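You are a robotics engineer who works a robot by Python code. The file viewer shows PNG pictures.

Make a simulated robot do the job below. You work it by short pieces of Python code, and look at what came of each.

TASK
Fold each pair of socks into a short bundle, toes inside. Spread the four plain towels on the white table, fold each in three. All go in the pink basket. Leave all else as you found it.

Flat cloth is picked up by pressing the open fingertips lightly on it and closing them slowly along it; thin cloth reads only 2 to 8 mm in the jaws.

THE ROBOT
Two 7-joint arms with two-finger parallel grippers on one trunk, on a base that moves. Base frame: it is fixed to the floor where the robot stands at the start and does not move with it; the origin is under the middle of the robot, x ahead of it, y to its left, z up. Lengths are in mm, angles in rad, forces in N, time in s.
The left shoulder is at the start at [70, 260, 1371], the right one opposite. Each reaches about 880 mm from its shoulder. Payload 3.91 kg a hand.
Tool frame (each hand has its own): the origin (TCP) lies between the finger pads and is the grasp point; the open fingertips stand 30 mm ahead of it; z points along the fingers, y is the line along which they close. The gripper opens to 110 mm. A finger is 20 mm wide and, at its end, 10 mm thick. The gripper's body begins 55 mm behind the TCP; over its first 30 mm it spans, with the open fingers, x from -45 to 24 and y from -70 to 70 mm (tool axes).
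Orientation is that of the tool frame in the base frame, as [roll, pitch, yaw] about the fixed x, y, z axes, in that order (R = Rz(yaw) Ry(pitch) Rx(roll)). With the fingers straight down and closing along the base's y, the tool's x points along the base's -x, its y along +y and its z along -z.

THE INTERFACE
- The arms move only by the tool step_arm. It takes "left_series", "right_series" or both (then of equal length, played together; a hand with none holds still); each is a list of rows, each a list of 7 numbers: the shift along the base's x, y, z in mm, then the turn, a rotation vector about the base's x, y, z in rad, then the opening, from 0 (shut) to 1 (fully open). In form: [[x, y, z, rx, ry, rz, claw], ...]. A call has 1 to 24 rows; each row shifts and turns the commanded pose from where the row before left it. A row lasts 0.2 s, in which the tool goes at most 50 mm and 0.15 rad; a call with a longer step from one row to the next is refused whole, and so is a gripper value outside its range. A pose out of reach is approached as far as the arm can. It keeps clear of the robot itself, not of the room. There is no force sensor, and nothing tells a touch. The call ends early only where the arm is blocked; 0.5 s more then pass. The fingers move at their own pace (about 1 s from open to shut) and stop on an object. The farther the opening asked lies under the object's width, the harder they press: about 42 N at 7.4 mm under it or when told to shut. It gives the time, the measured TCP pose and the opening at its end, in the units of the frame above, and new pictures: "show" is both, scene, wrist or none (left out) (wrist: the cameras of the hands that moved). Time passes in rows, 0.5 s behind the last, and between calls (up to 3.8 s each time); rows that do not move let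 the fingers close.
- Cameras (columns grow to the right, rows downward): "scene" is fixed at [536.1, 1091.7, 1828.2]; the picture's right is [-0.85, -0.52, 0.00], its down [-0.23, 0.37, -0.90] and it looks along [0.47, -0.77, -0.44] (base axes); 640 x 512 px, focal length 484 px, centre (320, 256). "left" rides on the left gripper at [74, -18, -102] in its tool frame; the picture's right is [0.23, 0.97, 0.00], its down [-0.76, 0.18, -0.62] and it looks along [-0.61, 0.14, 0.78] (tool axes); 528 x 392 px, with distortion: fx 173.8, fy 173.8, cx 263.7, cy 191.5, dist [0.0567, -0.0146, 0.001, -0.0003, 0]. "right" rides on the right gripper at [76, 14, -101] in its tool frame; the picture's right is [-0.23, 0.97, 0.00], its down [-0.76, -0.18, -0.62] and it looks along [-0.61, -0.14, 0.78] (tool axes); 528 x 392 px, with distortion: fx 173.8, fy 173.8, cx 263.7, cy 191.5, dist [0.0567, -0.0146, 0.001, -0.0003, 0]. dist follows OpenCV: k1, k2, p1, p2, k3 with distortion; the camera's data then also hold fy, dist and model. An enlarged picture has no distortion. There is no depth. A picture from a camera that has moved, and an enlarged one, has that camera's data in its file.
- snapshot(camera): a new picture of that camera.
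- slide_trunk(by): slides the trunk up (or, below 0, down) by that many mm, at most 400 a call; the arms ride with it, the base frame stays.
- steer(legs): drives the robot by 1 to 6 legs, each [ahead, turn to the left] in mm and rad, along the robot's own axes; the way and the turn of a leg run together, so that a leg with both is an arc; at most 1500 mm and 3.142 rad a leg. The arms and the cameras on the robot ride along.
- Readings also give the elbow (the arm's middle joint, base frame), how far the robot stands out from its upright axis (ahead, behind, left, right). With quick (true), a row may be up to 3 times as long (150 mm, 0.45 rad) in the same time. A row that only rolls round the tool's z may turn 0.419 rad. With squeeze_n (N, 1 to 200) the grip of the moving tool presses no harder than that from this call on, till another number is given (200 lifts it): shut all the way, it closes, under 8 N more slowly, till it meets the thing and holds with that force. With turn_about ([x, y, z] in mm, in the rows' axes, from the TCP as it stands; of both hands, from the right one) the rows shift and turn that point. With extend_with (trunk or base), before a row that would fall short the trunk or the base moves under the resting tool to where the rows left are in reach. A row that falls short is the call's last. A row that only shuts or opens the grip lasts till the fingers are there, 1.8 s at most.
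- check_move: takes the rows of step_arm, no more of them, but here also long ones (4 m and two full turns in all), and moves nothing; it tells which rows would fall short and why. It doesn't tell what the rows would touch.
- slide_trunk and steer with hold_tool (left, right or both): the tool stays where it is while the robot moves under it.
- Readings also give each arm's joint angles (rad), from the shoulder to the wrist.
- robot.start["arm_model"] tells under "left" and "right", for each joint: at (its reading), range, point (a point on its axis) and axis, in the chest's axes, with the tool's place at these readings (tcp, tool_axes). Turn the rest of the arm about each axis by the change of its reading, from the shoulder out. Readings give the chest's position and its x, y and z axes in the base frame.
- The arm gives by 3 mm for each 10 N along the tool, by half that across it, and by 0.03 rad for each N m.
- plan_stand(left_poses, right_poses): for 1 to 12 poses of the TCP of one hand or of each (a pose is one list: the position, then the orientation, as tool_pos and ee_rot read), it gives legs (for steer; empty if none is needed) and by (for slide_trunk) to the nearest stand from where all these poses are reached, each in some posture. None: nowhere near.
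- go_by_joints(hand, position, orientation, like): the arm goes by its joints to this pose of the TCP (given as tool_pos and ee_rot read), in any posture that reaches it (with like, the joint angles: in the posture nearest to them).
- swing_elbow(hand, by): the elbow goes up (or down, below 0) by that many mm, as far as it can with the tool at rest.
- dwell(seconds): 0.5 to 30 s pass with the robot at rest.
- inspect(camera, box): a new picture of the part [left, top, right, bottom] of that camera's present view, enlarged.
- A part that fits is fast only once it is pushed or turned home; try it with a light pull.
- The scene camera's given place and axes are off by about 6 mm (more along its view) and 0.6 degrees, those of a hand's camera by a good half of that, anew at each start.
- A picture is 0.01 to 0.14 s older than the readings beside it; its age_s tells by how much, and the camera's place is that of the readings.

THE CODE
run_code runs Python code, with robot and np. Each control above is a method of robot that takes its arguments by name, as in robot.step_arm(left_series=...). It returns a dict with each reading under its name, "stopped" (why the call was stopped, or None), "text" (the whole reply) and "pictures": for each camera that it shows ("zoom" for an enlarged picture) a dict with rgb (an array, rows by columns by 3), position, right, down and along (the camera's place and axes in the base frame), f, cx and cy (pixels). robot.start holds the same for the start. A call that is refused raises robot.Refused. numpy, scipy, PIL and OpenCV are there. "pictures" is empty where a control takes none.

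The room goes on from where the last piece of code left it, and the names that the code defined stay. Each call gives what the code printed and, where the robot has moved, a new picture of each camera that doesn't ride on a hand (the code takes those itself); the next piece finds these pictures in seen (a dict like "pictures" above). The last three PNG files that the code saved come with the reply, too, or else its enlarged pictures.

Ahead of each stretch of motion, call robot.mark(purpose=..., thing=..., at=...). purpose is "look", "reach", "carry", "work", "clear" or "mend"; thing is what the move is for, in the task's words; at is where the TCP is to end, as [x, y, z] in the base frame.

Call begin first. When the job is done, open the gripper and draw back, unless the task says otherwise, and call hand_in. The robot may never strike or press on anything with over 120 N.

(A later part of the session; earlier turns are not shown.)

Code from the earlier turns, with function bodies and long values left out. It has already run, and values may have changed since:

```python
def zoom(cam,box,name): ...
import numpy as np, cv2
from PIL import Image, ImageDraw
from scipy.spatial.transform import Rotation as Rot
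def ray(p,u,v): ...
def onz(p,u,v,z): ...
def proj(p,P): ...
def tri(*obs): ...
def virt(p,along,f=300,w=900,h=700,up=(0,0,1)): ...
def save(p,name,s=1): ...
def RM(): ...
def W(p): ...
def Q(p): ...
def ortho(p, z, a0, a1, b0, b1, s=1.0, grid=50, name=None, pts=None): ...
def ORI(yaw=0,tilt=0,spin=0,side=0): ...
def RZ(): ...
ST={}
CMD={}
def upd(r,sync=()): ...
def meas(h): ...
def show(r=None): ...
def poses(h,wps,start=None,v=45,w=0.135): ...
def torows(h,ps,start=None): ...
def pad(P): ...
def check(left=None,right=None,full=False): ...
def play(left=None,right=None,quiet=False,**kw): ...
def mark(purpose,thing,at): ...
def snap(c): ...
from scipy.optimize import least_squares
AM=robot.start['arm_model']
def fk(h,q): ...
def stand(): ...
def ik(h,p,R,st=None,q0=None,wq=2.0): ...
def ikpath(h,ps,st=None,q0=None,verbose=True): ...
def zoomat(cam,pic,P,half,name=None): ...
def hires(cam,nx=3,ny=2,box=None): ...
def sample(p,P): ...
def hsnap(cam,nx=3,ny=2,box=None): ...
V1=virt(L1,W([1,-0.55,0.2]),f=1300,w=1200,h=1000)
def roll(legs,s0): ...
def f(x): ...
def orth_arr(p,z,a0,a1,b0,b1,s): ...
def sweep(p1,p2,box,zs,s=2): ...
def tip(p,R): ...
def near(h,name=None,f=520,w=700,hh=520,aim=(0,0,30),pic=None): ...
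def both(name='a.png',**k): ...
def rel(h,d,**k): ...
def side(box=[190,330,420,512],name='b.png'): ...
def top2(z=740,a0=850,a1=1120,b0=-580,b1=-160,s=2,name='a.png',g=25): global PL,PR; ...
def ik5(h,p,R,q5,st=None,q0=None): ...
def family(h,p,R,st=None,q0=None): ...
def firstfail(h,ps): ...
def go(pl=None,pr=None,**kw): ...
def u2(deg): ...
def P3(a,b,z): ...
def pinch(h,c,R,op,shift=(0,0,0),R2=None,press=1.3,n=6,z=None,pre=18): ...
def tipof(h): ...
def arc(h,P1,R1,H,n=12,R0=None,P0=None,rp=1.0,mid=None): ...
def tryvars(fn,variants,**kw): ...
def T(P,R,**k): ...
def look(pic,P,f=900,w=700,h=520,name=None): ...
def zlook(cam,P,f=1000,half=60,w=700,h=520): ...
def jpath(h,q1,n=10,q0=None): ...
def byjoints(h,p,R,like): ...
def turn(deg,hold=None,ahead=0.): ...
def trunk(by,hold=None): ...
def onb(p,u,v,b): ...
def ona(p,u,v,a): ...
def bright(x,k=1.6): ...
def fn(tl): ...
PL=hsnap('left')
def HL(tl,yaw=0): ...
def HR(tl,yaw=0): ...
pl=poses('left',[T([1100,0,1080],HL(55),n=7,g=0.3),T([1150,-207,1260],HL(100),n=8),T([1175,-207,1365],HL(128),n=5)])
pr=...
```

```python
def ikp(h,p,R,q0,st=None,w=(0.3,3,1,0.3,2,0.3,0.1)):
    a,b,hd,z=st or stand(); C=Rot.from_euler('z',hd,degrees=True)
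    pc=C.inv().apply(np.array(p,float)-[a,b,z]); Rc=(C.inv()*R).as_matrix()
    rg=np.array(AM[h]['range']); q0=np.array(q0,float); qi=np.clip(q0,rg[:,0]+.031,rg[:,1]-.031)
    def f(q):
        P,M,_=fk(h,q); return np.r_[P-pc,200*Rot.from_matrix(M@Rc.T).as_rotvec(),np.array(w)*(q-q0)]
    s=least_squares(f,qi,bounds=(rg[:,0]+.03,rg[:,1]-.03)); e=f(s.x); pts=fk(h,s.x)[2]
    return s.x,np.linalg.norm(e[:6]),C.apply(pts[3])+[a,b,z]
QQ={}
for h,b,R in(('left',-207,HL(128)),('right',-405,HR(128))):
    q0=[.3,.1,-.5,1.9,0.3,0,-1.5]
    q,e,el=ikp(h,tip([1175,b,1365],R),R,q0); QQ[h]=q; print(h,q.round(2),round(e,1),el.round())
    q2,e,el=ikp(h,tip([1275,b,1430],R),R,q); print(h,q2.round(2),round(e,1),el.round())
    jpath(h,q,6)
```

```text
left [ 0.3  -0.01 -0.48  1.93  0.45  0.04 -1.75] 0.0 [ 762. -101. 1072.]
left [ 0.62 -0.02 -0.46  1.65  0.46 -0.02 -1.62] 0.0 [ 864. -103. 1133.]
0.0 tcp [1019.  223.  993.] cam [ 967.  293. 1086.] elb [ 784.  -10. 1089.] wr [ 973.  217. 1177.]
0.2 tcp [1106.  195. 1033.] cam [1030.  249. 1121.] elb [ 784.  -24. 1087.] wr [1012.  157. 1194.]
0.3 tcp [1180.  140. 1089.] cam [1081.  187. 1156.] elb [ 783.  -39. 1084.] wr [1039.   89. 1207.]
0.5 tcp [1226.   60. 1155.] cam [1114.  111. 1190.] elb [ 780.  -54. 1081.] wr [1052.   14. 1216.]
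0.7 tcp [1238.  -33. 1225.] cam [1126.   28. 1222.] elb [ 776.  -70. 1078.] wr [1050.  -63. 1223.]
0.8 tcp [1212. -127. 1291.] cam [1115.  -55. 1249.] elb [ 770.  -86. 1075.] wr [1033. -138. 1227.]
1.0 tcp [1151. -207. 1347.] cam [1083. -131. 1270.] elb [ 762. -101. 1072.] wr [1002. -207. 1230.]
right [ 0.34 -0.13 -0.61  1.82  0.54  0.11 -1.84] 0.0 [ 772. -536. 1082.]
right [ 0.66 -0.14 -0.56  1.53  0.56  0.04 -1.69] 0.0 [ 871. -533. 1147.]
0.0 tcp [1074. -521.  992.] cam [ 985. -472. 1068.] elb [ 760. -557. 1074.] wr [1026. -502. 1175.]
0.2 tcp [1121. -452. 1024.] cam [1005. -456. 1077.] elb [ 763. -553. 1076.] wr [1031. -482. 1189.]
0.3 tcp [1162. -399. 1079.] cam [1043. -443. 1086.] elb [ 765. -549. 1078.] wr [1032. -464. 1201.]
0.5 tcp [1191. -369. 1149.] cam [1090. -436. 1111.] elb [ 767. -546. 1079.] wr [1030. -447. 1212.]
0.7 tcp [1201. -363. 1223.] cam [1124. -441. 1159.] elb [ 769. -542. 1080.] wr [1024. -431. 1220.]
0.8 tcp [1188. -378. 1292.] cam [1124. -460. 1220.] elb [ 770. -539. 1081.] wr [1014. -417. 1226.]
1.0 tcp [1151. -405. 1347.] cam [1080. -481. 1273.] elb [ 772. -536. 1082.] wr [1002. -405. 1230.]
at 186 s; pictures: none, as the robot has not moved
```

```python
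def fkroom(h,q,st=None):
    a,b,hd,z=st or stand(); C=Rot.from_euler('z',hd,degrees=True); P,M,pts=fk(h,q)
    return C.apply(P)+[a,b,z], C*Rot.from_matrix(M)
def jrows(h,p1,R1,q1,g,n=None,bulge=(0,0,0),q0=None,start=None):
    """rows along the joint-linear path to posture q1, ending exactly at (p1,R1)"""
    q0=np.array(ST[h+'_joint angles'] if q0 is None else q0); s=start or CMD[h]
    P0,M0=fkroom(h,q0); P1,M1=fkroom(h,q1); e0=s[0]-P0; e1=np.array(p1)-P1
    r0=(s[1]*M0.inv()).as_rotvec(); r1=(R1*M1.inv()).as_rotvec()
    for nn in ([n] if n else range(2,60)):
        out=[]
        for i in range(1,nn+1):
            f=i/nn; P,M=fkroom(h,q0+(q1-q0)*f)
            out.append([P+e0*(1-f)+e1*f+np.array(bulge)*np.sin(np.pi*f),Rot.from_rotvec(r0*(1-f)+r1*f)*M,g])
        rows=np.array(torows(h,out,start=s))
        if np.linalg.norm(rows[:,:3],axis=1).max()<48 and np.linalg.norm(rows[:,3:6],axis=1).max()<0.143: break
    return out
pl=jrows('left',tip([1175,-207,1365],HL(128)),HL(128),QQ['left'],0.36,bulge=(-60,0,0))
pr=jrows('right',tip([1175,-405,1365],HR(128)),HR(128),QQ['right'],0.36,bulge=(-20,-20,0))
n=max(len(pl),len(pr)); print(len(pl),len(pr))
pl=jrows('left',tip([1175,-207,1365],HL(128)),HL(128),QQ['left'],0.36,bulge=(-60,0,0),n=n)
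pr=jrows('right',tip([1175,-405,1365],HR(128)),HR(128),QQ['right'],0.36,bulge=(-20,-20,0),n=n)
check(pl,pr)
for h,ps in(('left',pl),('right',pr)):
    o=ikpath(h,ps,verbose=False)
    for i in list(range(0,n,4))+[n-1]: print(h,ps[i][0].round(),o[i][0].round(2),o[i][2].round(),round(o[i][1],1))
```

```text
16 26
every row is in reach
left [1032.  219.  999.] [ 0.39  0.11  0.88  1.64 -0.3  -1.72 -2.04] [ 782.  -17. 1087.] 0.0
left [1084.  188. 1040.] [ 0.35  0.04  0.76  1.77 -0.3  -1.48 -1.98] [ 772.  -46. 1078.] 0.0
left [1131.  134. 1094.] [ 0.29 -0.01  0.58  1.89 -0.21 -1.22 -1.94] [ 756.  -70. 1070.] 0.0
left [1166.   60. 1155.] [ 0.27 -0.12  0.43  1.97 -0.1  -0.94 -2.  ] [ 750. -114. 1069.] 0.0
left [1185.  -26. 1219.] [ 0.26 -0.24  0.32  2.   -0.11 -0.65 -2.02] [ 745. -163. 1075.] 0.0
left [1184. -113. 1281.] [ 0.24 -0.34  0.21  1.99 -0.17 -0.34 -2.  ] [ 738. -204. 1084.] 0.0
left [1161. -190. 1335.] [ 0.21 -0.37  0.03  1.95 -0.15 -0.02 -1.94] [ 728. -220. 1087.] 0.0
left [1151. -207. 1347.] [ 0.21 -0.37 -0.02  1.94 -0.14  0.06 -1.92] [ 726. -221. 1087.] 0.0
right [1083. -506.  997.] [ 0.29 -0.15  0.03  1.73 -0.91 -1.8   1.12] [ 761. -549. 1076.] 0.0
right [1117. -453. 1031.] [ 0.32 -0.14  0.01  1.75 -1.05 -1.5   0.93] [ 770. -550. 1079.] 0.0
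right [1148. -414. 1084.] [ 0.38  0.12 -0.38  1.83 -0.65 -1.13  0.68] [ 788. -637. 1085.] 0.0
right [1171. -389. 1149.] [ 0.44  0.23 -0.68  1.87 -0.05 -0.88  0.11] [ 803. -670. 1098.] 0.0
right [1183. -381. 1218.] [ 0.47  0.2  -0.82  1.86  0.37 -0.64 -0.5 ] [ 813. -657. 1101.] 0.0
right [1180. -386. 1282.] [ 0.5   0.14 -0.89  1.84  0.67 -0.36 -1.06] [ 821. -632. 1103.] 0.0
right [1159. -400. 1336.] [ 0.52  0.07 -0.95  1.8   0.9  -0.07 -1.57] [ 828. -604. 1106.] 0.0
right [1151. -405. 1347.] [ 0.53  0.05 -0.97  1.79  0.96  0.01 -1.7 ] [ 830. -598. 1107.] 0.0
at 186 s; pictures: scene
```

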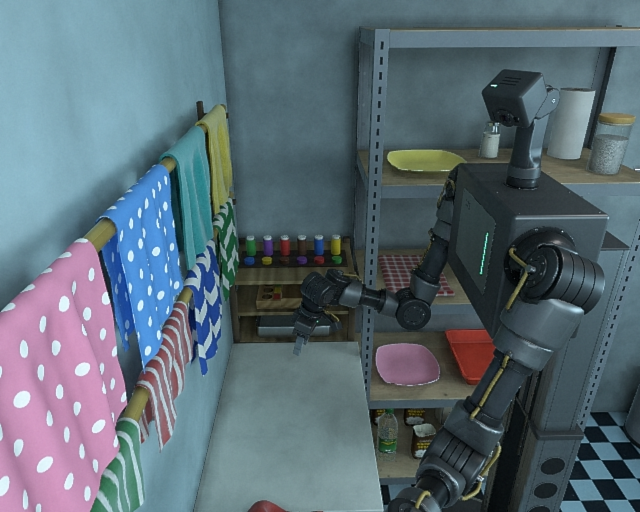

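```python
play(pl,pr)
PL=hsnap('left'); PR=hsnap('right'); S=hsnap('scene',1,2,[160,110,240,300])
A=look(PL,[1275,-215,1410],f=900); B=look(PR,[1275,-405,1410],f=900); save(np.hstack([A['rgb'],B['rgb']]),'a.png')
C=look(S,[1260,-300,1450],f=2200,w=700,h=700,name='b.png')
```

```text
left pos [1150.9 -206.4 1347.2] err [-0.4  0.6  0.7] rerr 0.003 open 39.7 elbow [ 743. -146. 1071.] q [0.248, -0.141, -0.305, 1.939, 0.223, 0.054, -1.815]
right pos [1150.9 -404.3 1346.5] err [-0.5  0.7 -0. ] rerr 0.004 open 39.0 elbow [ 836. -601. 1111.] q [0.552, 0.063, -1.0, 1.78, 1.002, 0.0, -1.686]
t 192.6 base [ 551. -344.] hd -0.0 chest z 1425.5 out [640.0, 280.0, 320.0, 330.0]
at 193 s; pictures: scene, a.png, b.png
```

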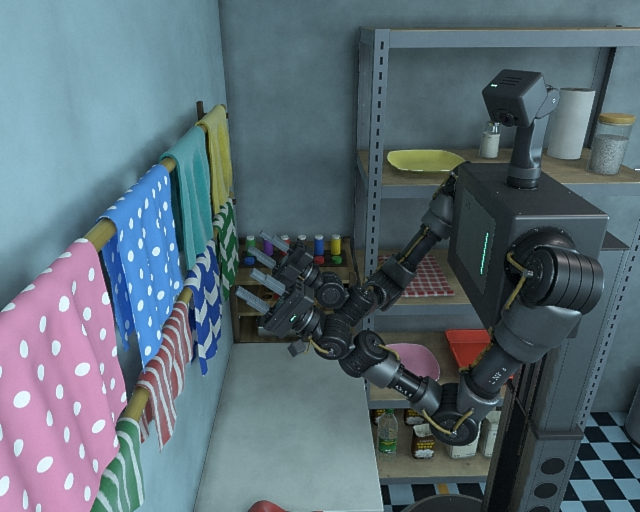

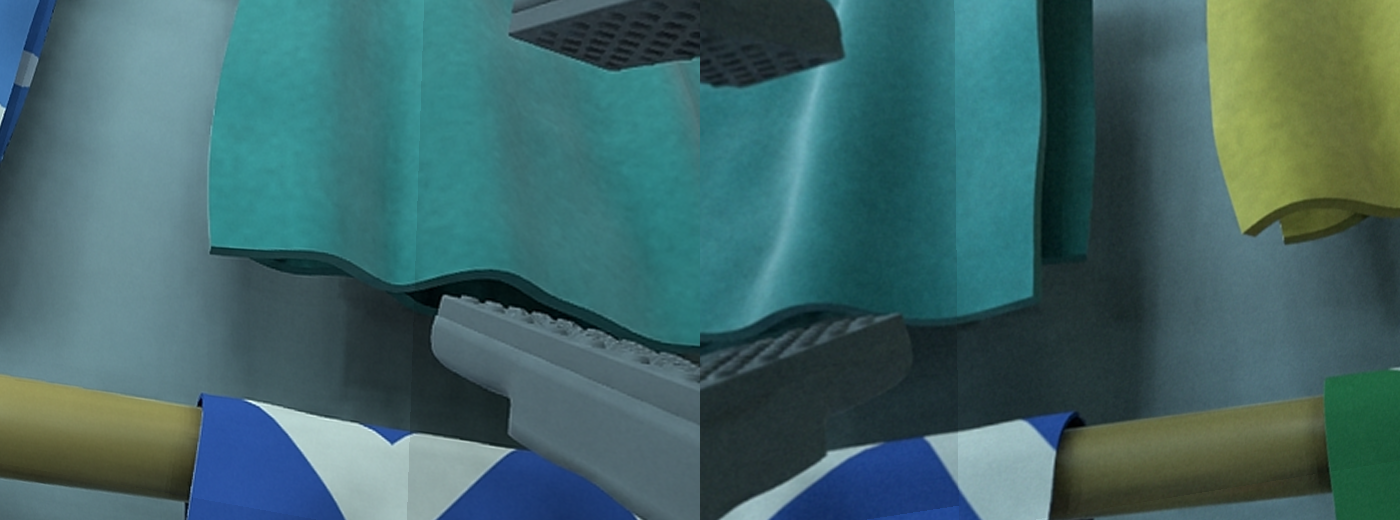

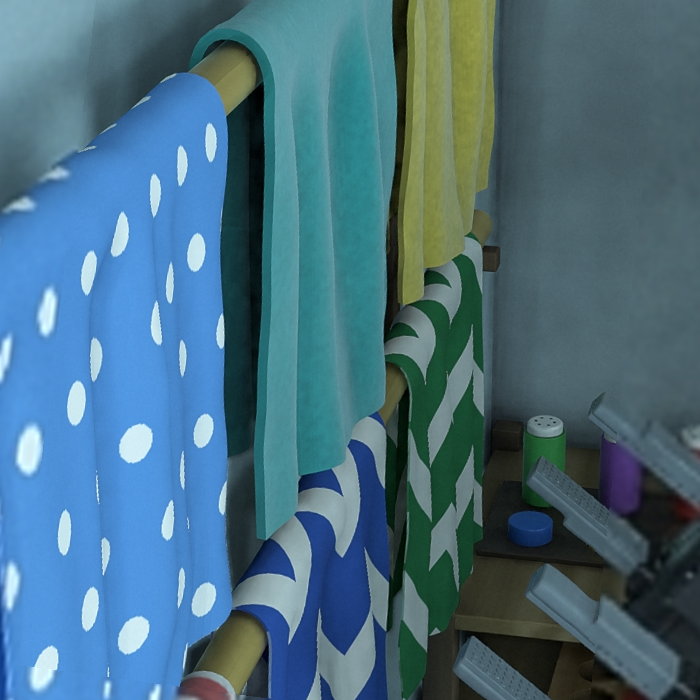

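```python
def wallview(p,a,z0,z1,b0,b1,s=3,grid=25):
    h=int((z1-z0)*s); w=int((b1-b0)*s); u,v=np.meshgrid(np.arange(w),np.arange(h))
    P=np.stack([np.full(u.shape,float(a)),b1-u/s,z1-v/s],-1); im=Image.fromarray(sample(p,W(P))); d=ImageDraw.Draw(im,'RGBA')
    for z in np.arange(np.ceil(z0/grid)*grid,z1,grid): y=(z1-z)*s; d.line([(0,y),(w,y)],fill=(255,255,0,60)); d.text((2,y-11),str(int(z)),fill=(255,255,0,255))
    for b in np.arange(np.ceil(b0/grid)*grid,b1,grid): x=(b1-b)*s; d.line([(x,0),(x,h)],fill=(255,255,0,60)); d.text((x+2,2),str(int(b)),fill=(255,255,0,255))
    return np.array(im)
save(np.vstack([wallview(p,1268,1340,1470,-500,-150,3.5) for p in(PL,PR)]),'a.png')
X,e=tri((A,212,250),(C,262,538)); print(Q(X).round(1),e)
X,e=tri((B,336,300),(V1,627,490)); print(Q(X).round(1),e)
X,e=tri((B,336,300),(C,383,408)); print(Q(X).round(1),e)
print(ona(B,386,258,1298).round())
```

```text
[1272.7 -178.1 1406.3] [4.5, 4.5]
[1263.2 -406.7 1396.1] [5.2, 5.2]
[1263.7 -403.4 1383.7] [6.6, 6.6]
[1298. -408. 1424.]
at 193 s; pictures: a.png
```

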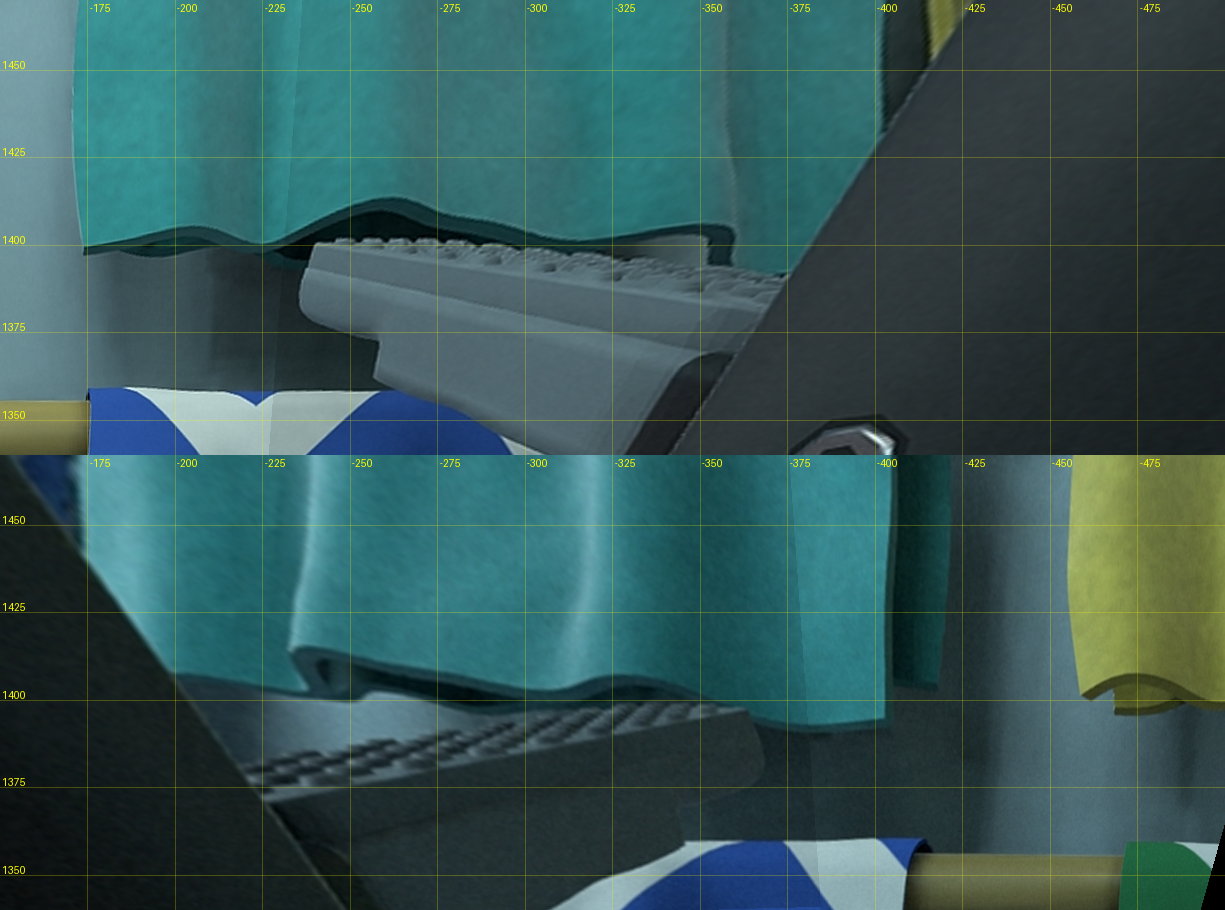

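```python
def railpose(a,b,z,dd,nn,tl=124):
    e=np.radians(tl-90); d=P3(np.cos(e),0,np.sin(e)); n=P3(-np.sin(e),0,np.cos(e)); return P3(a,b,z)+dd*d+nn*n
pl=poses('left',[T(railpose(1268,-194,1399,-35,13),HL(124),n=3),T(railpose(1268,-194,1399,22,13),HL(124),n=4)])
pr=poses('right',[T(railpose(1269,-383,1394,-35,13),HR(124),n=3),T(railpose(1269,-383,1394,22,13),HR(124),n=4)])
go(pl,pr)
def both2(name='a.png',f=800):
    o=[]
    for h in('left','right'):
        p=hsnap(h,1,1,[150,60,380,240]); o.append(look(p,tipof(h),f=f)['rgb'])
    save(np.hstack(o),name)
both2(); C=zlook('scene',[1260,-250,1420],f=4000,half=45,h=700); save(C,'b.png')
```

```text
every row is in reach
left pos [1253.2 -194.6 1407. ] err [-0.9 -0.6  1.7] rerr 0.004 open 39.7 elbow [ 846. -144. 1125.] q [0.559, -0.145, -0.222, 1.702, 0.216, -0.091, -1.747]
right pos [1254.2 -383.2 1401.1] err [-0.9 -0.2  0.8] rerr 0.004 open 39.0 elbow [ 902. -559. 1172.] q [0.78, -0.056, -0.864, 1.466, 0.864, -0.115, -1.545]
t 194.6 base [ 551. -344.] hd -0.0 chest z 1425.5 out [740.0, 280.0, 320.0, 330.0]
at 195 s; pictures: scene, a.png, b.png
```

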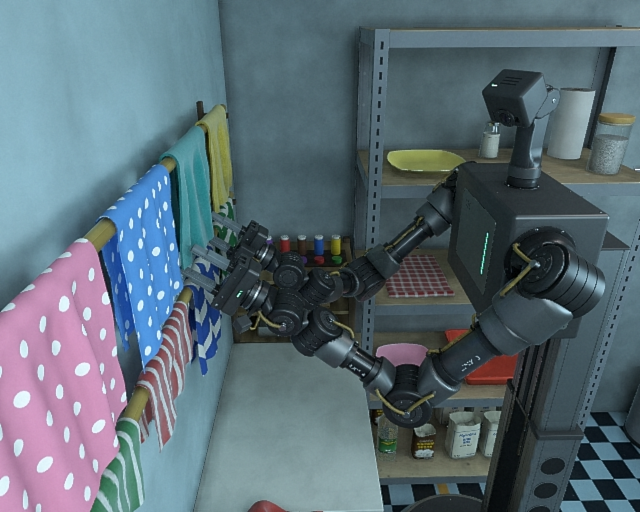

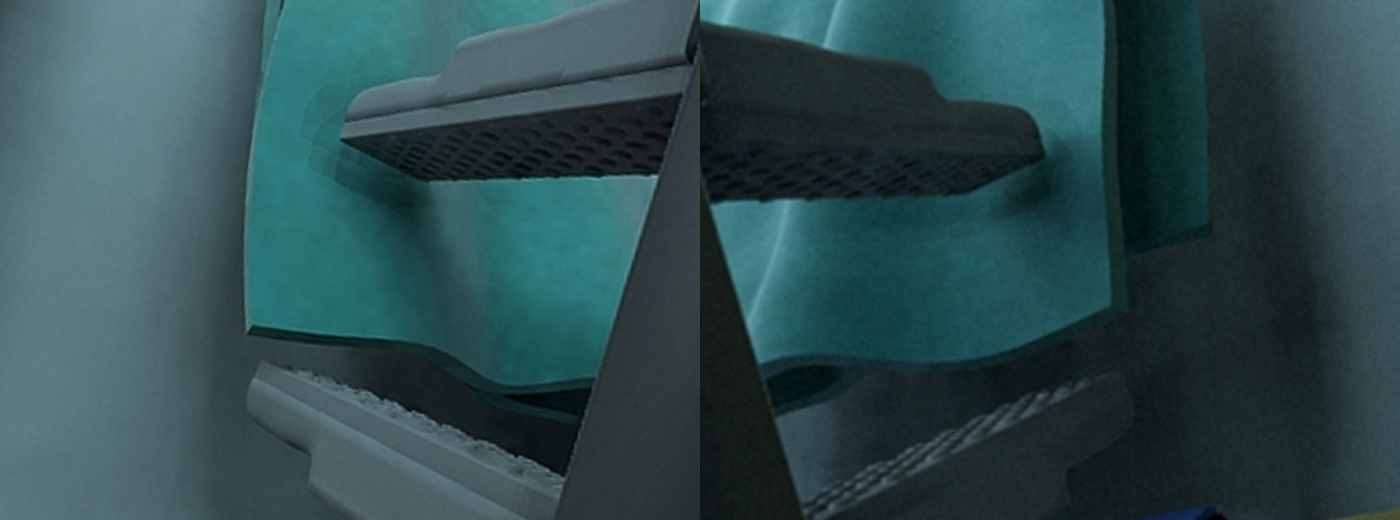

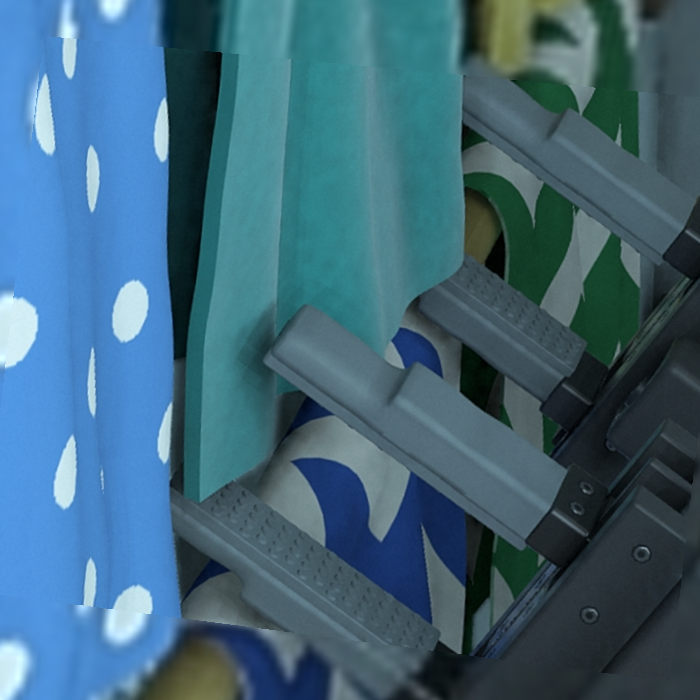

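```python
def railclose(h,tl=124,adv=5,sh=15,op=39.6):
    e=np.radians(tl-90); n=P3(-np.sin(e),0,np.cos(e)); p=CMD[h][0]+[adv,0,0]
    w=[dict(p=p,n=1)]+[dict(p=p+n*sh*max(0,(i-0.5))/5,g=op*(1-i/5)/110,n=1) for i in range(1,6)]+[dict(p=p+n*sh,n=1),dict(n=1)]
    return poses(h,w)
go(railclose('left'),railclose('right'))
both2(); C=zlook('scene',[1260,-250,1420],f=4000,half=45,h=700); save(C,'b.png')
```

```text
every row is in reach
left pos [1250.4 -193.8 1418.3] err [-0.3  0.2  0.6] rerr 0.004 open 2.6 elbow [ 849. -145. 1127.] q [0.569, -0.147, -0.223, 1.726, 0.22, -0.126, -1.754]
right pos [1251.5 -383.4 1412.5] err [-0.2 -0.4 -0.2] rerr 0.002 open 2.6 elbow [ 907. -562. 1177.] q [0.801, -0.045, -0.883, 1.494, 0.885, -0.157, -1.555]
t 196.8 base [ 551. -344.] hd -0.0 chest z 1425.6 out [730.0, 280.0, 320.0, 330.0]
at 197 s; pictures: scene, a.png, b.png
```

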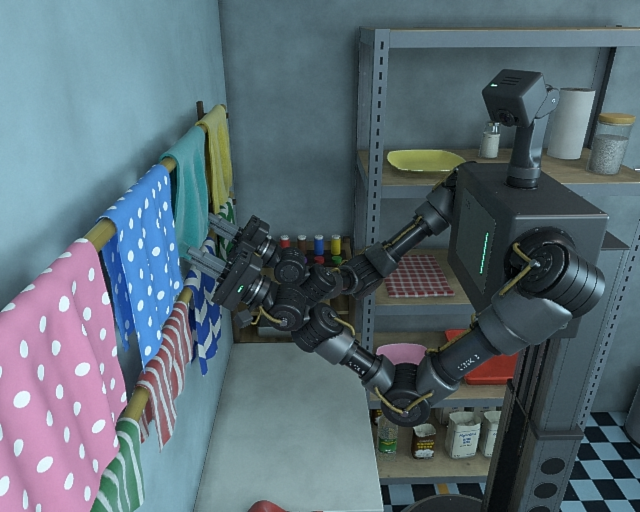

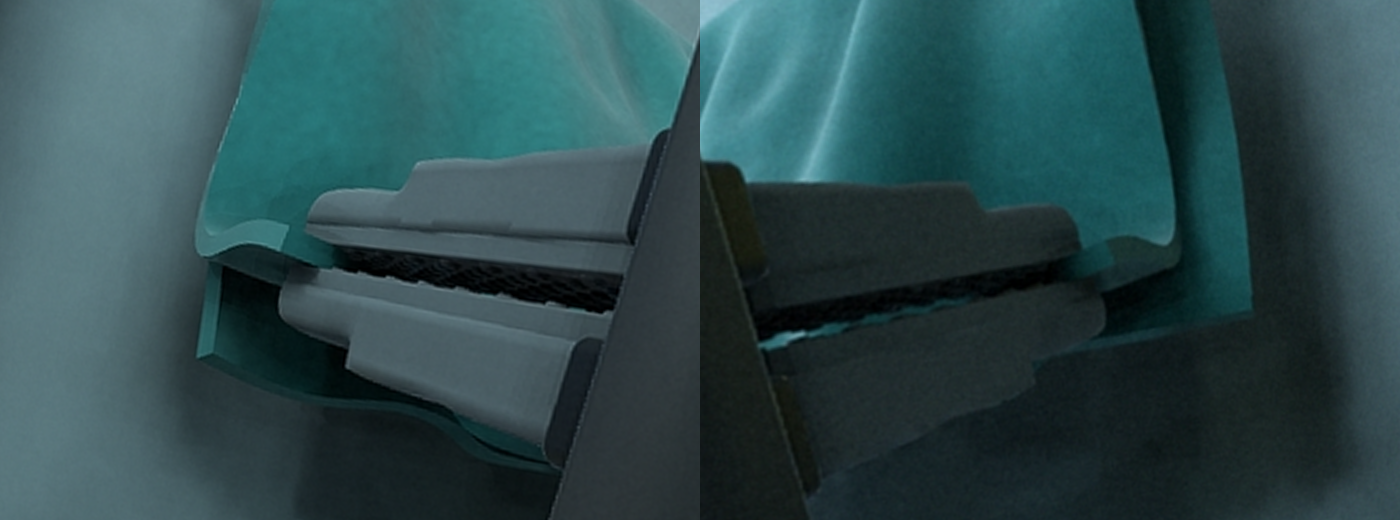

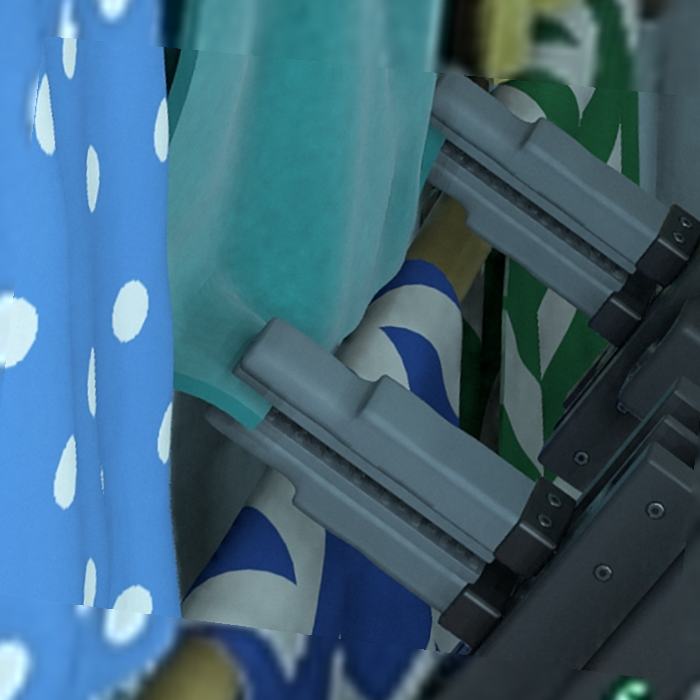

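```python
mark('carry','teal towel',[1270,-245,775])
pl=poses('left',[T([1215,-193,1440],HL(122),n=3),T([1150,-191,1470],HL(116),n=3)])
pr=poses('right',[T([1215,-384,1437],HR(122),n=3),T([1150,-386,1470],HR(116),n=3)])
go(pl,pr)
assert ST['left_opening']>1.2 and ST['right_opening']>1.2
turn(0,ahead=-260)
both2(f=300)
```

```text
every row is in reach
left pos [1122.1 -190.6 1457.7] err [-1.   0.4  0.9] rerr 0.009 open 2.6 elbow [ 811. -163. 1105.] q [0.452, -0.182, -0.38, 2.274, 0.476, -0.639, -2.058]
right pos [1121.5 -386.1 1457.7] err [-1.6 -0.1  0.9] rerr 0.004 open 2.6 elbow [ 871. -526. 1149.] q [0.681, -0.141, -0.923, 2.086, 1.122, -0.49, -2.185]
t 198.4 base [ 551. -344.] hd -0.0 chest z 1425.4 out [600.0, 280.0, 330.0, 320.0]
left pos [ 868.  -194.5 1456.1] err [0. 0. 0.] rerr 0.000 open 2.6 elbow [ 566. -139. 1108.] q [0.492, -0.105, -0.476, 2.274, 0.618, -0.646, -2.058]
right pos [ 866.5 -389.8 1455.4] err [0. 0. 0.] rerr 0.000 open 2.6 elbow [ 610. -528. 1149.] q [0.681, -0.14, -0.925, 2.082, 1.121, -0.489, -2.18]
t 201.3 base [ 291. -343.] hd -0.4 chest z 1425.6 out [610.0, 280.0, 320.0, 320.0]
at 202 s; pictures: scene, a.png
```

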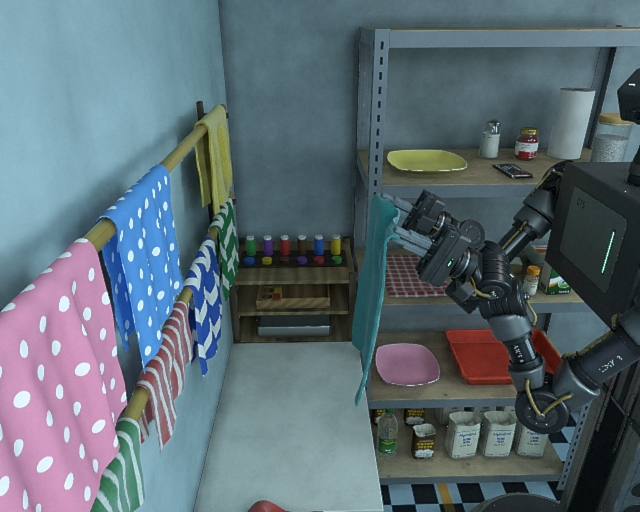

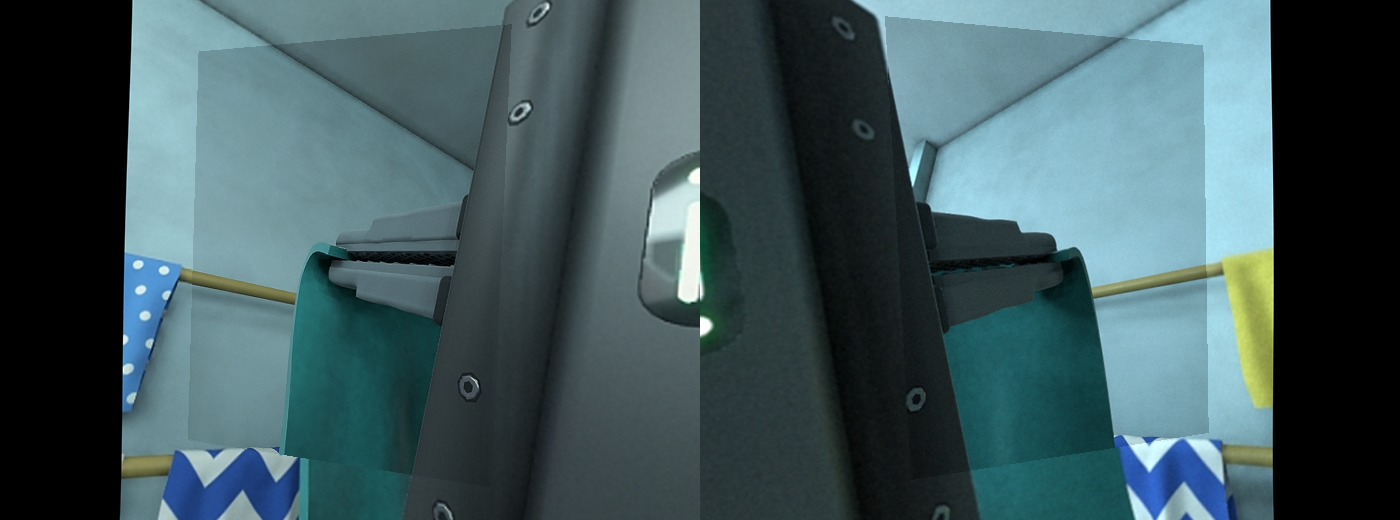

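```python
S=hsnap('scene',1,2,[330,170,440,420]); C=look(S,[900,-290,1250],f=1700,w=600,h=900,name='b.png')
print(onb(S,357,403,-180).round(), onb(S,353,341,-410).round(), tipof('left').round(),tipof('right').round())
pl=poses('left',[T([850,-215,1280],HL(85),n=6),T([825,-240,1120],HL(52),n=6),T([828,-245,972],HL(25),n=6)])
pr=poses('right',[T([850,-411,1280],HR(85),n=6),T([825,-437,1120],HR(52),n=6),T([828,-442,972],HR(25),n=6)])
check(pl,pr); ikpath('left',pl[::3]+pl[-1:]); ikpath('right',pr[::3]+pr[-1:]);
```

```text
[ 943. -180. 1078.] [ 933. -410. 1076.] [ 895. -195. 1469.] [ 893. -390. 1468.]
left hand would fall short: row 6, 7, 8, 9, 10, 11, 12, 15, 16, 17, 18 (row 6: the arm would meet the other arm; short by 26.0 mm and 0.087 rad; another posture of the arm reaches the last pose; with extend_with the robot looks for a place from which the rows are in reach)
right hand would fall short: row 5, 6, 11, 12, 14, 16, 18 (row 5: the arm would meet the robot's body; short by 20.0 mm and 0.052 rad; another posture of the arm reaches the last pose; with extend_with the robot looks for a place from which the rows are in reach)
0 [ 860. -198. 1427.] e 0.0 [ 0.42 -0.15 -0.48  2.31  0.66 -0.69 -2.15] elb [ 546. -155. 1098.]
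1 [ 836. -208. 1340.] e 0.0 [ 0.23 -0.3  -0.48  2.38  0.79 -0.79 -2.42] elb [ 475. -211. 1085.]
2 [ 817. -219. 1259.] e 0.1 [ 0.15 -0.37 -0.54  2.38  1.11 -0.84 -2.71] elb [ 446. -236. 1087.]
3 [ 808. -232. 1187.] e 6.6 [ 0.17 -0.37 -0.57  2.29  1.44 -0.9  -2.89] elb [ 451. -236. 1088.]
4 [ 804. -241. 1115.] e 19.3 [ 0.13 -0.37 -0.5   2.12  1.44 -0.98 -2.83] elb [ 440. -235. 1085.]
5 [ 811. -243. 1046.] e 22.4 [ 0.17 -0.37 -0.4   1.89  1.44 -1.09 -2.79] elb [ 456. -232. 1088.]
6 [ 815. -245.  999.] e 21.6 [ 0.23 -0.37 -0.33  1.69  1.44 -1.16 -2.75] elb [ 477. -230. 1093.]
0 [ 859. -393. 1427.] e 0.0 [ 0.61 -0.16 -0.93  2.13  1.17 -0.53 -2.26] elb [ 594. -521. 1134.]
1 [ 836. -404. 1340.] e 0.0 [ 0.43 -0.21 -0.92  2.23  1.31 -0.62 -2.47] elb [ 536. -501. 1103.]
2 [ 817. -415. 1259.] e 0.0 [ 0.29 -0.28 -0.85  2.26  1.44 -0.72 -2.66] elb [ 488. -478. 1089.]
3 [ 808. -428. 1187.] e 7.6 [ 0.17 -0.37 -0.66  2.22  1.44 -0.85 -2.81] elb [ 450. -449. 1090.]
4 [ 804. -438. 1115.] e 19.2 [ 0.14 -0.37 -0.53  2.1   1.44 -0.98 -2.81] elb [ 440. -452. 1086.]
5 [ 811. -440. 1046.] e 21.9 [ 0.18 -0.37 -0.42  1.87  1.44 -1.09 -2.77] elb [ 457. -455. 1089.]
6 [ 815. -442.  999.] e 20.8 [ 0.24 -0.37 -0.34  1.67  1.44 -1.17 -2.75] elb [ 478. -457. 1094.]
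at 207 s; pictures: scene, b.png
```

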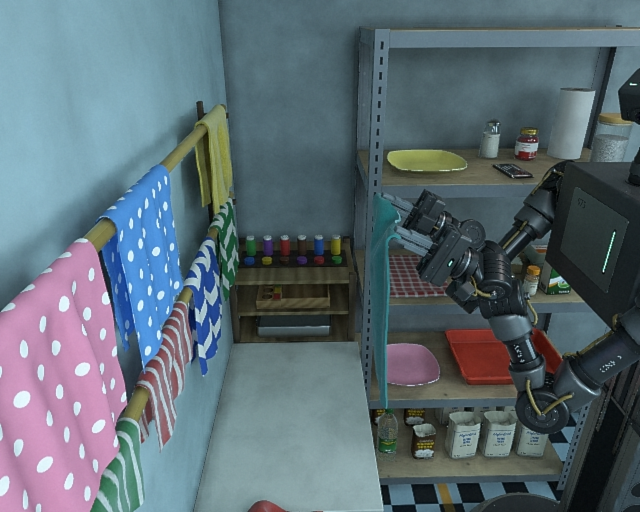

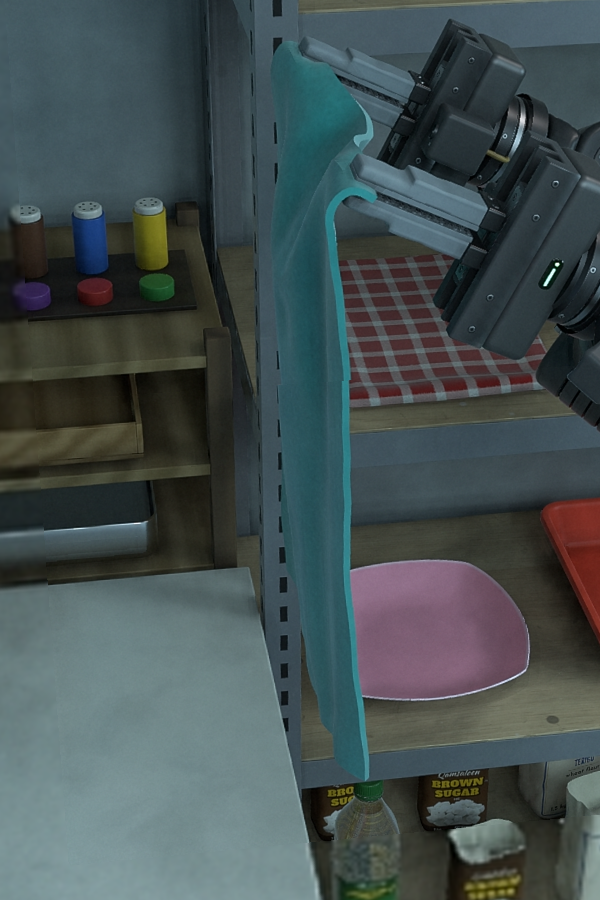

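```python
print(onb(C,362,778,-178).round(), onb(C,345,192,-178).round())
def HH(h,tl,yin=0,rot=0):
    """fingers tilted forward by tl and yawed inward by yin; tool x stays along the table's b axis (turned by rot), camera outside"""
    s=1 if h=='left' else -1
    f=ORI(-s*yin+rot,tl).apply([0,0,1]); x=s*u2(90+rot); x=x-f*(x@f); x/=np.linalg.norm(x)
    return Rot.from_matrix(np.stack([x,np.cross(f,x),f],1))
print((HH('left',40)*HL(40).inv()).magnitude(),(HH('right',40)*HR(40).inv()).magnitude())
def pair(wps):
    """wps: (a, centre b, half width, z, tilt, yaw in, rows[, extra])"""
    o=[]
    for h,s in(('left',1),('right',-1)):
        o.append(poses(h,[T([w[0],w[1]+s*w[2],w[3]],HH(h,w[4],w[5]),n=w[6],**(w[7] if len(w)>7 else {})) for w in wps]))
    return o
for yin in (12,20):
    pl,pr=pair([(895,-320,100,1330,92,yin,6),(860,-343,102,1175,66,yin,6),(832,-343,102,1100,50,yin,3),(832,-343,102,972,28,yin,5)])
    check(pl,pr)
    for h,ps in(('left',pl),('right',pr)):
        o=ikpath(h,ps,verbose=False)
        for i in (5,11,14,19): print(h,ps[i][0].round(),o[i][0].round(2),o[i][2].round(),round(o[i][1],1))
```

```text
[ 877. -178. 1067.] [ 894. -178. 1476.]
1.942890293094024e-16 1.942890293094024e-16
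left hand would fall short: row 13, 14, 15, 18, 19, 20 (row 13: the arm would meet the robot's body; short by 12.0 mm and 0.052 rad; another posture of the arm reaches the last pose; with extend_with the robot looks for a place from which the rows are in reach)
right hand would fall short: row 13, 14, 15 (row 13: the arm would meet the robot's body; short by 10.0 mm and 0.035 rad; another posture of the arm reaches the last pose; with extend_with the robot looks for a place from which the rows are in reach)
left [ 866. -214. 1329.] [ 0.36  0.07 -0.52  2.31  0.52 -0.99 -1.79] [ 527.  -73. 1081.] 0.0
left [ 833. -235. 1187.] [ 0.15 -0.27 -0.43  2.25  0.94 -1.17 -2.43] [ 450. -197. 1073.] 0.0
left [ 810. -236. 1119.] [ 0.17 -0.37 -0.39  2.17  1.44 -1.2  -2.92] [ 455. -232. 1087.] 8.5
left [ 818. -238.  998.] [ 0.24 -0.37 -0.26  1.73  1.44 -1.25 -2.82] [ 480. -229. 1093.] 8.9
right [ 866. -426. 1329.] [ 0.54  0.11 -0.91  2.24  1.04 -0.94 -1.98] [ 577. -621. 1112.] 0.0
right [ 833. -451. 1187.] [ 0.34  0.03 -0.8   2.23  1.31 -1.2  -2.29] [ 512. -594. 1076.] 0.0
right [ 810. -450. 1119.] [ 0.18 -0.37 -0.4   2.15  1.44 -1.2  -2.91] [ 455. -455. 1088.] 7.9
right [ 818. -448.  998.] [ 0.25 -0.37 -0.28  1.72  1.44 -1.26 -2.82] [ 480. -459. 1094.] 8.1
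every row is in reach
left [ 867. -210. 1329.] [ 0.48  0.41 -0.62  2.31  0.21 -0.96 -1.16] [ 554.   51. 1123.] 0.0
left [ 834. -232. 1187.] [ 0.43  0.46 -0.74  2.26 -0.07 -1.23 -0.68] [ 534.   66. 1118.] 0.1
left [ 810. -233. 1119.] [ 0.83  0.48 -1.    2.18 -1.44 -1.2   0.99] [ 637.   68. 1204.] 0.2
left [ 819. -236.  998.] [ 0.77  0.4  -1.03  1.76 -1.34 -1.01  0.82] [ 633.   36. 1180.] 0.0
right [ 867. -430. 1329.] [ 0.66  0.38 -1.    2.25  0.7  -0.98 -1.41] [ 598. -720. 1150.] 0.0
right [ 834. -454. 1187.] [ 0.66  0.6  -1.08  2.25  0.09 -1.22 -0.52] [ 575. -796. 1175.] 0.2
right [ 810. -453. 1119.] [ 0.86  0.49 -1.05  2.17 -1.36 -1.19  0.95] [ 637. -760. 1213.] 0.1
right [ 819. -450.  998.] [ 0.81  0.39 -1.09  1.75 -1.3  -0.98  0.82] [ 635. -725. 1189.] 0.0
at 209 s; pictures: scene
```

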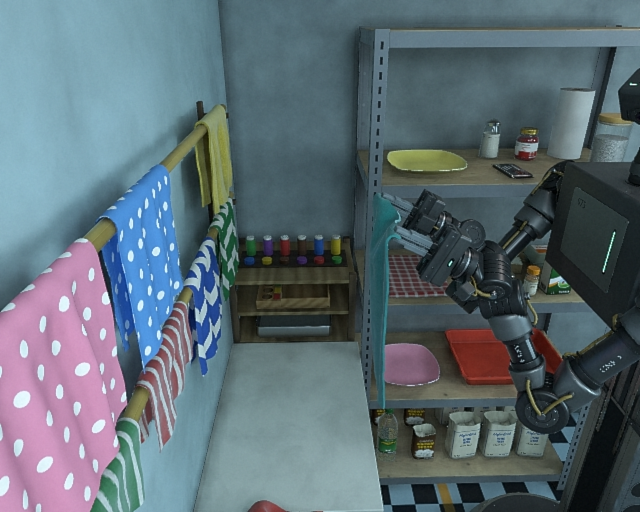

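```python
def report(pl,pr,st=None,q0=(None,None),step=4):
    for h,ps,q in(('left',pl,q0[0]),('right',pr,q0[1])):
        if not ps: continue
        o=ikpath(h,ps,st,q,verbose=False); E=np.array([x[2] for x in o]); Qs=np.array([x[0] for x in o])
        print(h,'maxerr %.1f'%max(x[1] for x in o),'elbow b',E[:,1].min().round(),E[:,1].max().round(),'q2min',Qs[:,1].min().round(2),'|q5|max',abs(Qs[:,4]).max().round(2),'q6min',Qs[:,5].min().round(2),'end',o[-1][0].round(2),o[-1][2].round())
for yin,t1,t2,t3 in ((16,90,75,38),(17,95,80,40),(18,90,72,35),(18,100,85,45),(15,95,80,45)):
    pl,pr=pair([(890,-320,100,1330,t1+12,yin,6),(850,-343,102,1175,t1,yin,5),(832,-343,102,1040,t2,yin,4),(835,-343,102,972,t3,yin,6)])
    print(yin,t1,t2,t3); check(pl,pr); report(pl,pr)
```

```text
16 90 75 38
every row is in reach
left maxerr 0.0 elbow b -119.0 -8.0 q2min -0.05 |q5|max 0.59 q6min -1.32 end [ 0.1   0.04 -0.43  1.9   0.15 -1.32 -1.32] [ 435.  -82. 1052.]
right maxerr 0.1 elbow b -744.0 -550.0 q2min -0.08 |q5|max 1.1 q6min -1.32 end [ 0.16  0.13 -0.48  1.89 -0.18 -1.32 -0.93] [ 452. -639. 1058.]
17 95 80 40
every row is in reach
left maxerr 0.0 elbow b -114.0 -1.0 q2min -0.04 |q5|max 0.58 q6min -1.27 end [ 0.08  0.05 -0.41  1.91  0.05 -1.27 -1.25] [ 428.  -77. 1051.]
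right maxerr 0.1 elbow b -748.0 -554.0 q2min -0.07 |q5|max 1.08 q6min -1.26 end [ 0.18  0.19 -0.52  1.89 -0.23 -1.26 -0.81] [ 456. -660. 1062.]
18 90 72 35
every row is in reach
left maxerr 0.0 elbow b -116.0 10.0 q2min -0.04 |q5|max 0.58 q6min -1.39 end [ 0.11 -0.   -0.34  1.89 -0.06 -1.39 -1.21] [ 440.  -95. 1053.]
right maxerr 0.1 elbow b -756.0 -552.0 q2min -0.07 |q5|max 1.09 q6min -1.37 end [ 0.16  0.05 -0.33  1.87 -0.45 -1.37 -0.81] [ 456. -614. 1057.]
18 100 85 45
every row is in reach
left maxerr 0.0 elbow b -110.0 3.0 q2min -0.03 |q5|max 0.57 q6min -1.15 end [ 0.07  0.13 -0.46  1.92  0.01 -1.15 -1.14] [ 422.  -49. 1051.]
right maxerr 0.1 elbow b -750.0 -558.0 q2min -0.06 |q5|max 1.07 q6min -1.14 end [ 0.25  0.36 -0.75  1.91 -0.11 -1.14 -0.67] [ 475. -716. 1080.]
15 95 80 45
every row is in reach
left maxerr 0.0 elbow b -117.0 -15.0 q2min -0.05 |q5|max 0.58 q6min -1.15 end [ 0.06  0.1  -0.51  1.91  0.23 -1.15 -1.33] [ 420.  -60. 1050.]
right maxerr 0.0 elbow b -737.0 -552.0 q2min -0.07 |q5|max 1.09 q6min -1.17 end [ 0.22  0.31 -0.76  1.9   0.1  -1.17 -0.88] [ 466. -700. 1073.]
at 209 s; pictures: scene
```

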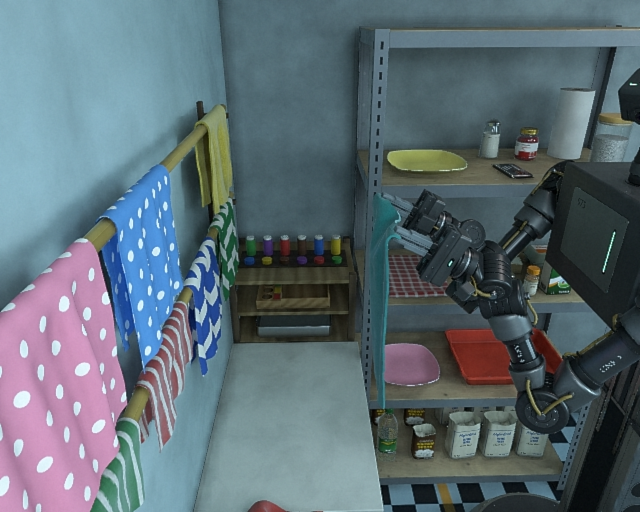

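```python
def pair(wps):
    """wps: (a, centre b, half width, z, tilt, yaw in (one or a pair), rows[, extra])"""
    o=[]
    for k,(h,s) in enumerate((('left',1),('right',-1))):
        o.append(poses(h,[T([w[0],w[1]+s*w[2],w[3]],HH(h,w[4],w[5][k] if isinstance(w[5],tuple) else w[5]),n=w[6],**(w[7] if len(w)>7 else {})) for w in wps]))
    return o
for y in ((2,6,11,16),(0,4,9,15),(4,8,12,16)):
    pl,pr=pair([(890,-320,100,1330,102,(12,y[0]),6),(850,-343,102,1175,90,(15,y[1]),5),(832,-343,102,1040,74,(16,y[2]),4),(835,-343,102,972,36,(17,y[3]),6)])
    print(y); check(pl,pr); report(pl,pr)
```

```text
(2, 6, 11, 16)
every row is in reach
left maxerr 0.0 elbow b -125.0 -11.0 q2min -0.07 |q5|max 0.6 q6min -1.36 end [ 0.11  0.   -0.39  1.89  0.1  -1.36 -1.33] [ 437.  -94. 1052.]
right maxerr 0.1 elbow b -711.0 -536.0 q2min -0.12 |q5|max 1.13 q6min -1.36 end [ 0.13  0.04 -0.43  1.88  0.04 -1.36 -1.22] [ 442. -605. 1054.]
(0, 4, 9, 15)
every row is in reach
left maxerr 0.0 elbow b -125.0 -11.0 q2min -0.07 |q5|max 0.6 q6min -1.36 end [ 0.11  0.   -0.39  1.89  0.1  -1.36 -1.33] [ 437.  -94. 1052.]
right maxerr 0.0 elbow b -698.0 -534.0 q2min -0.12 |q5|max 1.16 q6min -1.36 end [ 0.13  0.04 -0.47  1.88  0.18 -1.36 -1.33] [ 443. -604. 1054.]
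(4, 8, 12, 16)
every row is in reach
left maxerr 0.0 elbow b -125.0 -11.0 q2min -0.07 |q5|max 0.6 q6min -1.36 end [ 0.11  0.   -0.39  1.89  0.1  -1.36 -1.33] [ 437.  -94. 1052.]
right maxerr 0.1 elbow b -718.0 -538.0 q2min -0.11 |q5|max 1.12 q6min -1.36 end [ 0.13  0.05 -0.43  1.88  0.   -1.36 -1.18] [ 444. -608. 1054.]
at 209 s; pictures: scene
```

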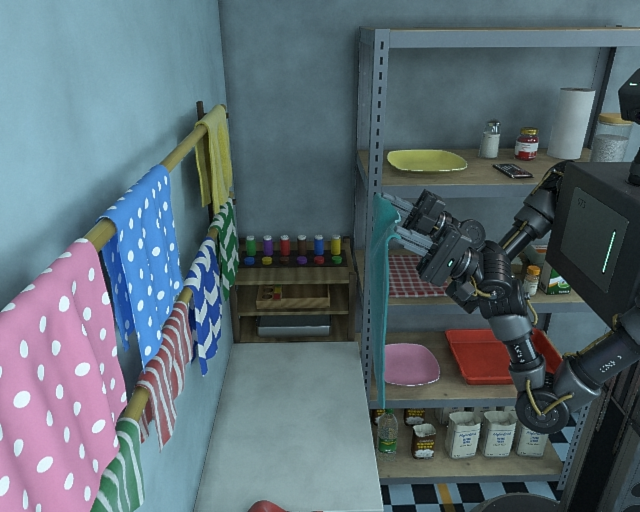

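```python
y=(0,4,9,15)
pl,pr=pair([(890,-320,99,1330,102,(12,y[0]),6),(848,-343,101,1175,90,(15,y[1]),5),(830,-343,101,1040,74,(16,y[2]),4),(835,-343,101,972,36,(17,y[3]),6)])
go(pl,pr)
both2(f=300)
```

```text
every row is in reach
left pos [ 814.8 -237.7  996.8] err [-3.3 -0.8  0.5] rerr 0.004 open 2.6 elbow [ 438.  -85. 1053.] q [0.115, 0.028, -0.403, 1.892, 0.04, -1.36, -1.239]
right pos [ 814.1 -448.5  997.4] err [-3.8  0.1  1.1] rerr 0.007 open 2.6 elbow [ 446. -619. 1056.] q [0.152, 0.08, -0.485, 1.885, 0.031, -1.367, -1.148]
t 213.7 base [ 291. -343.] hd -0.4 chest z 1425.9 out [550.0, 280.0, 320.0, 340.0]
at 214 s; pictures: scene, a.png
```

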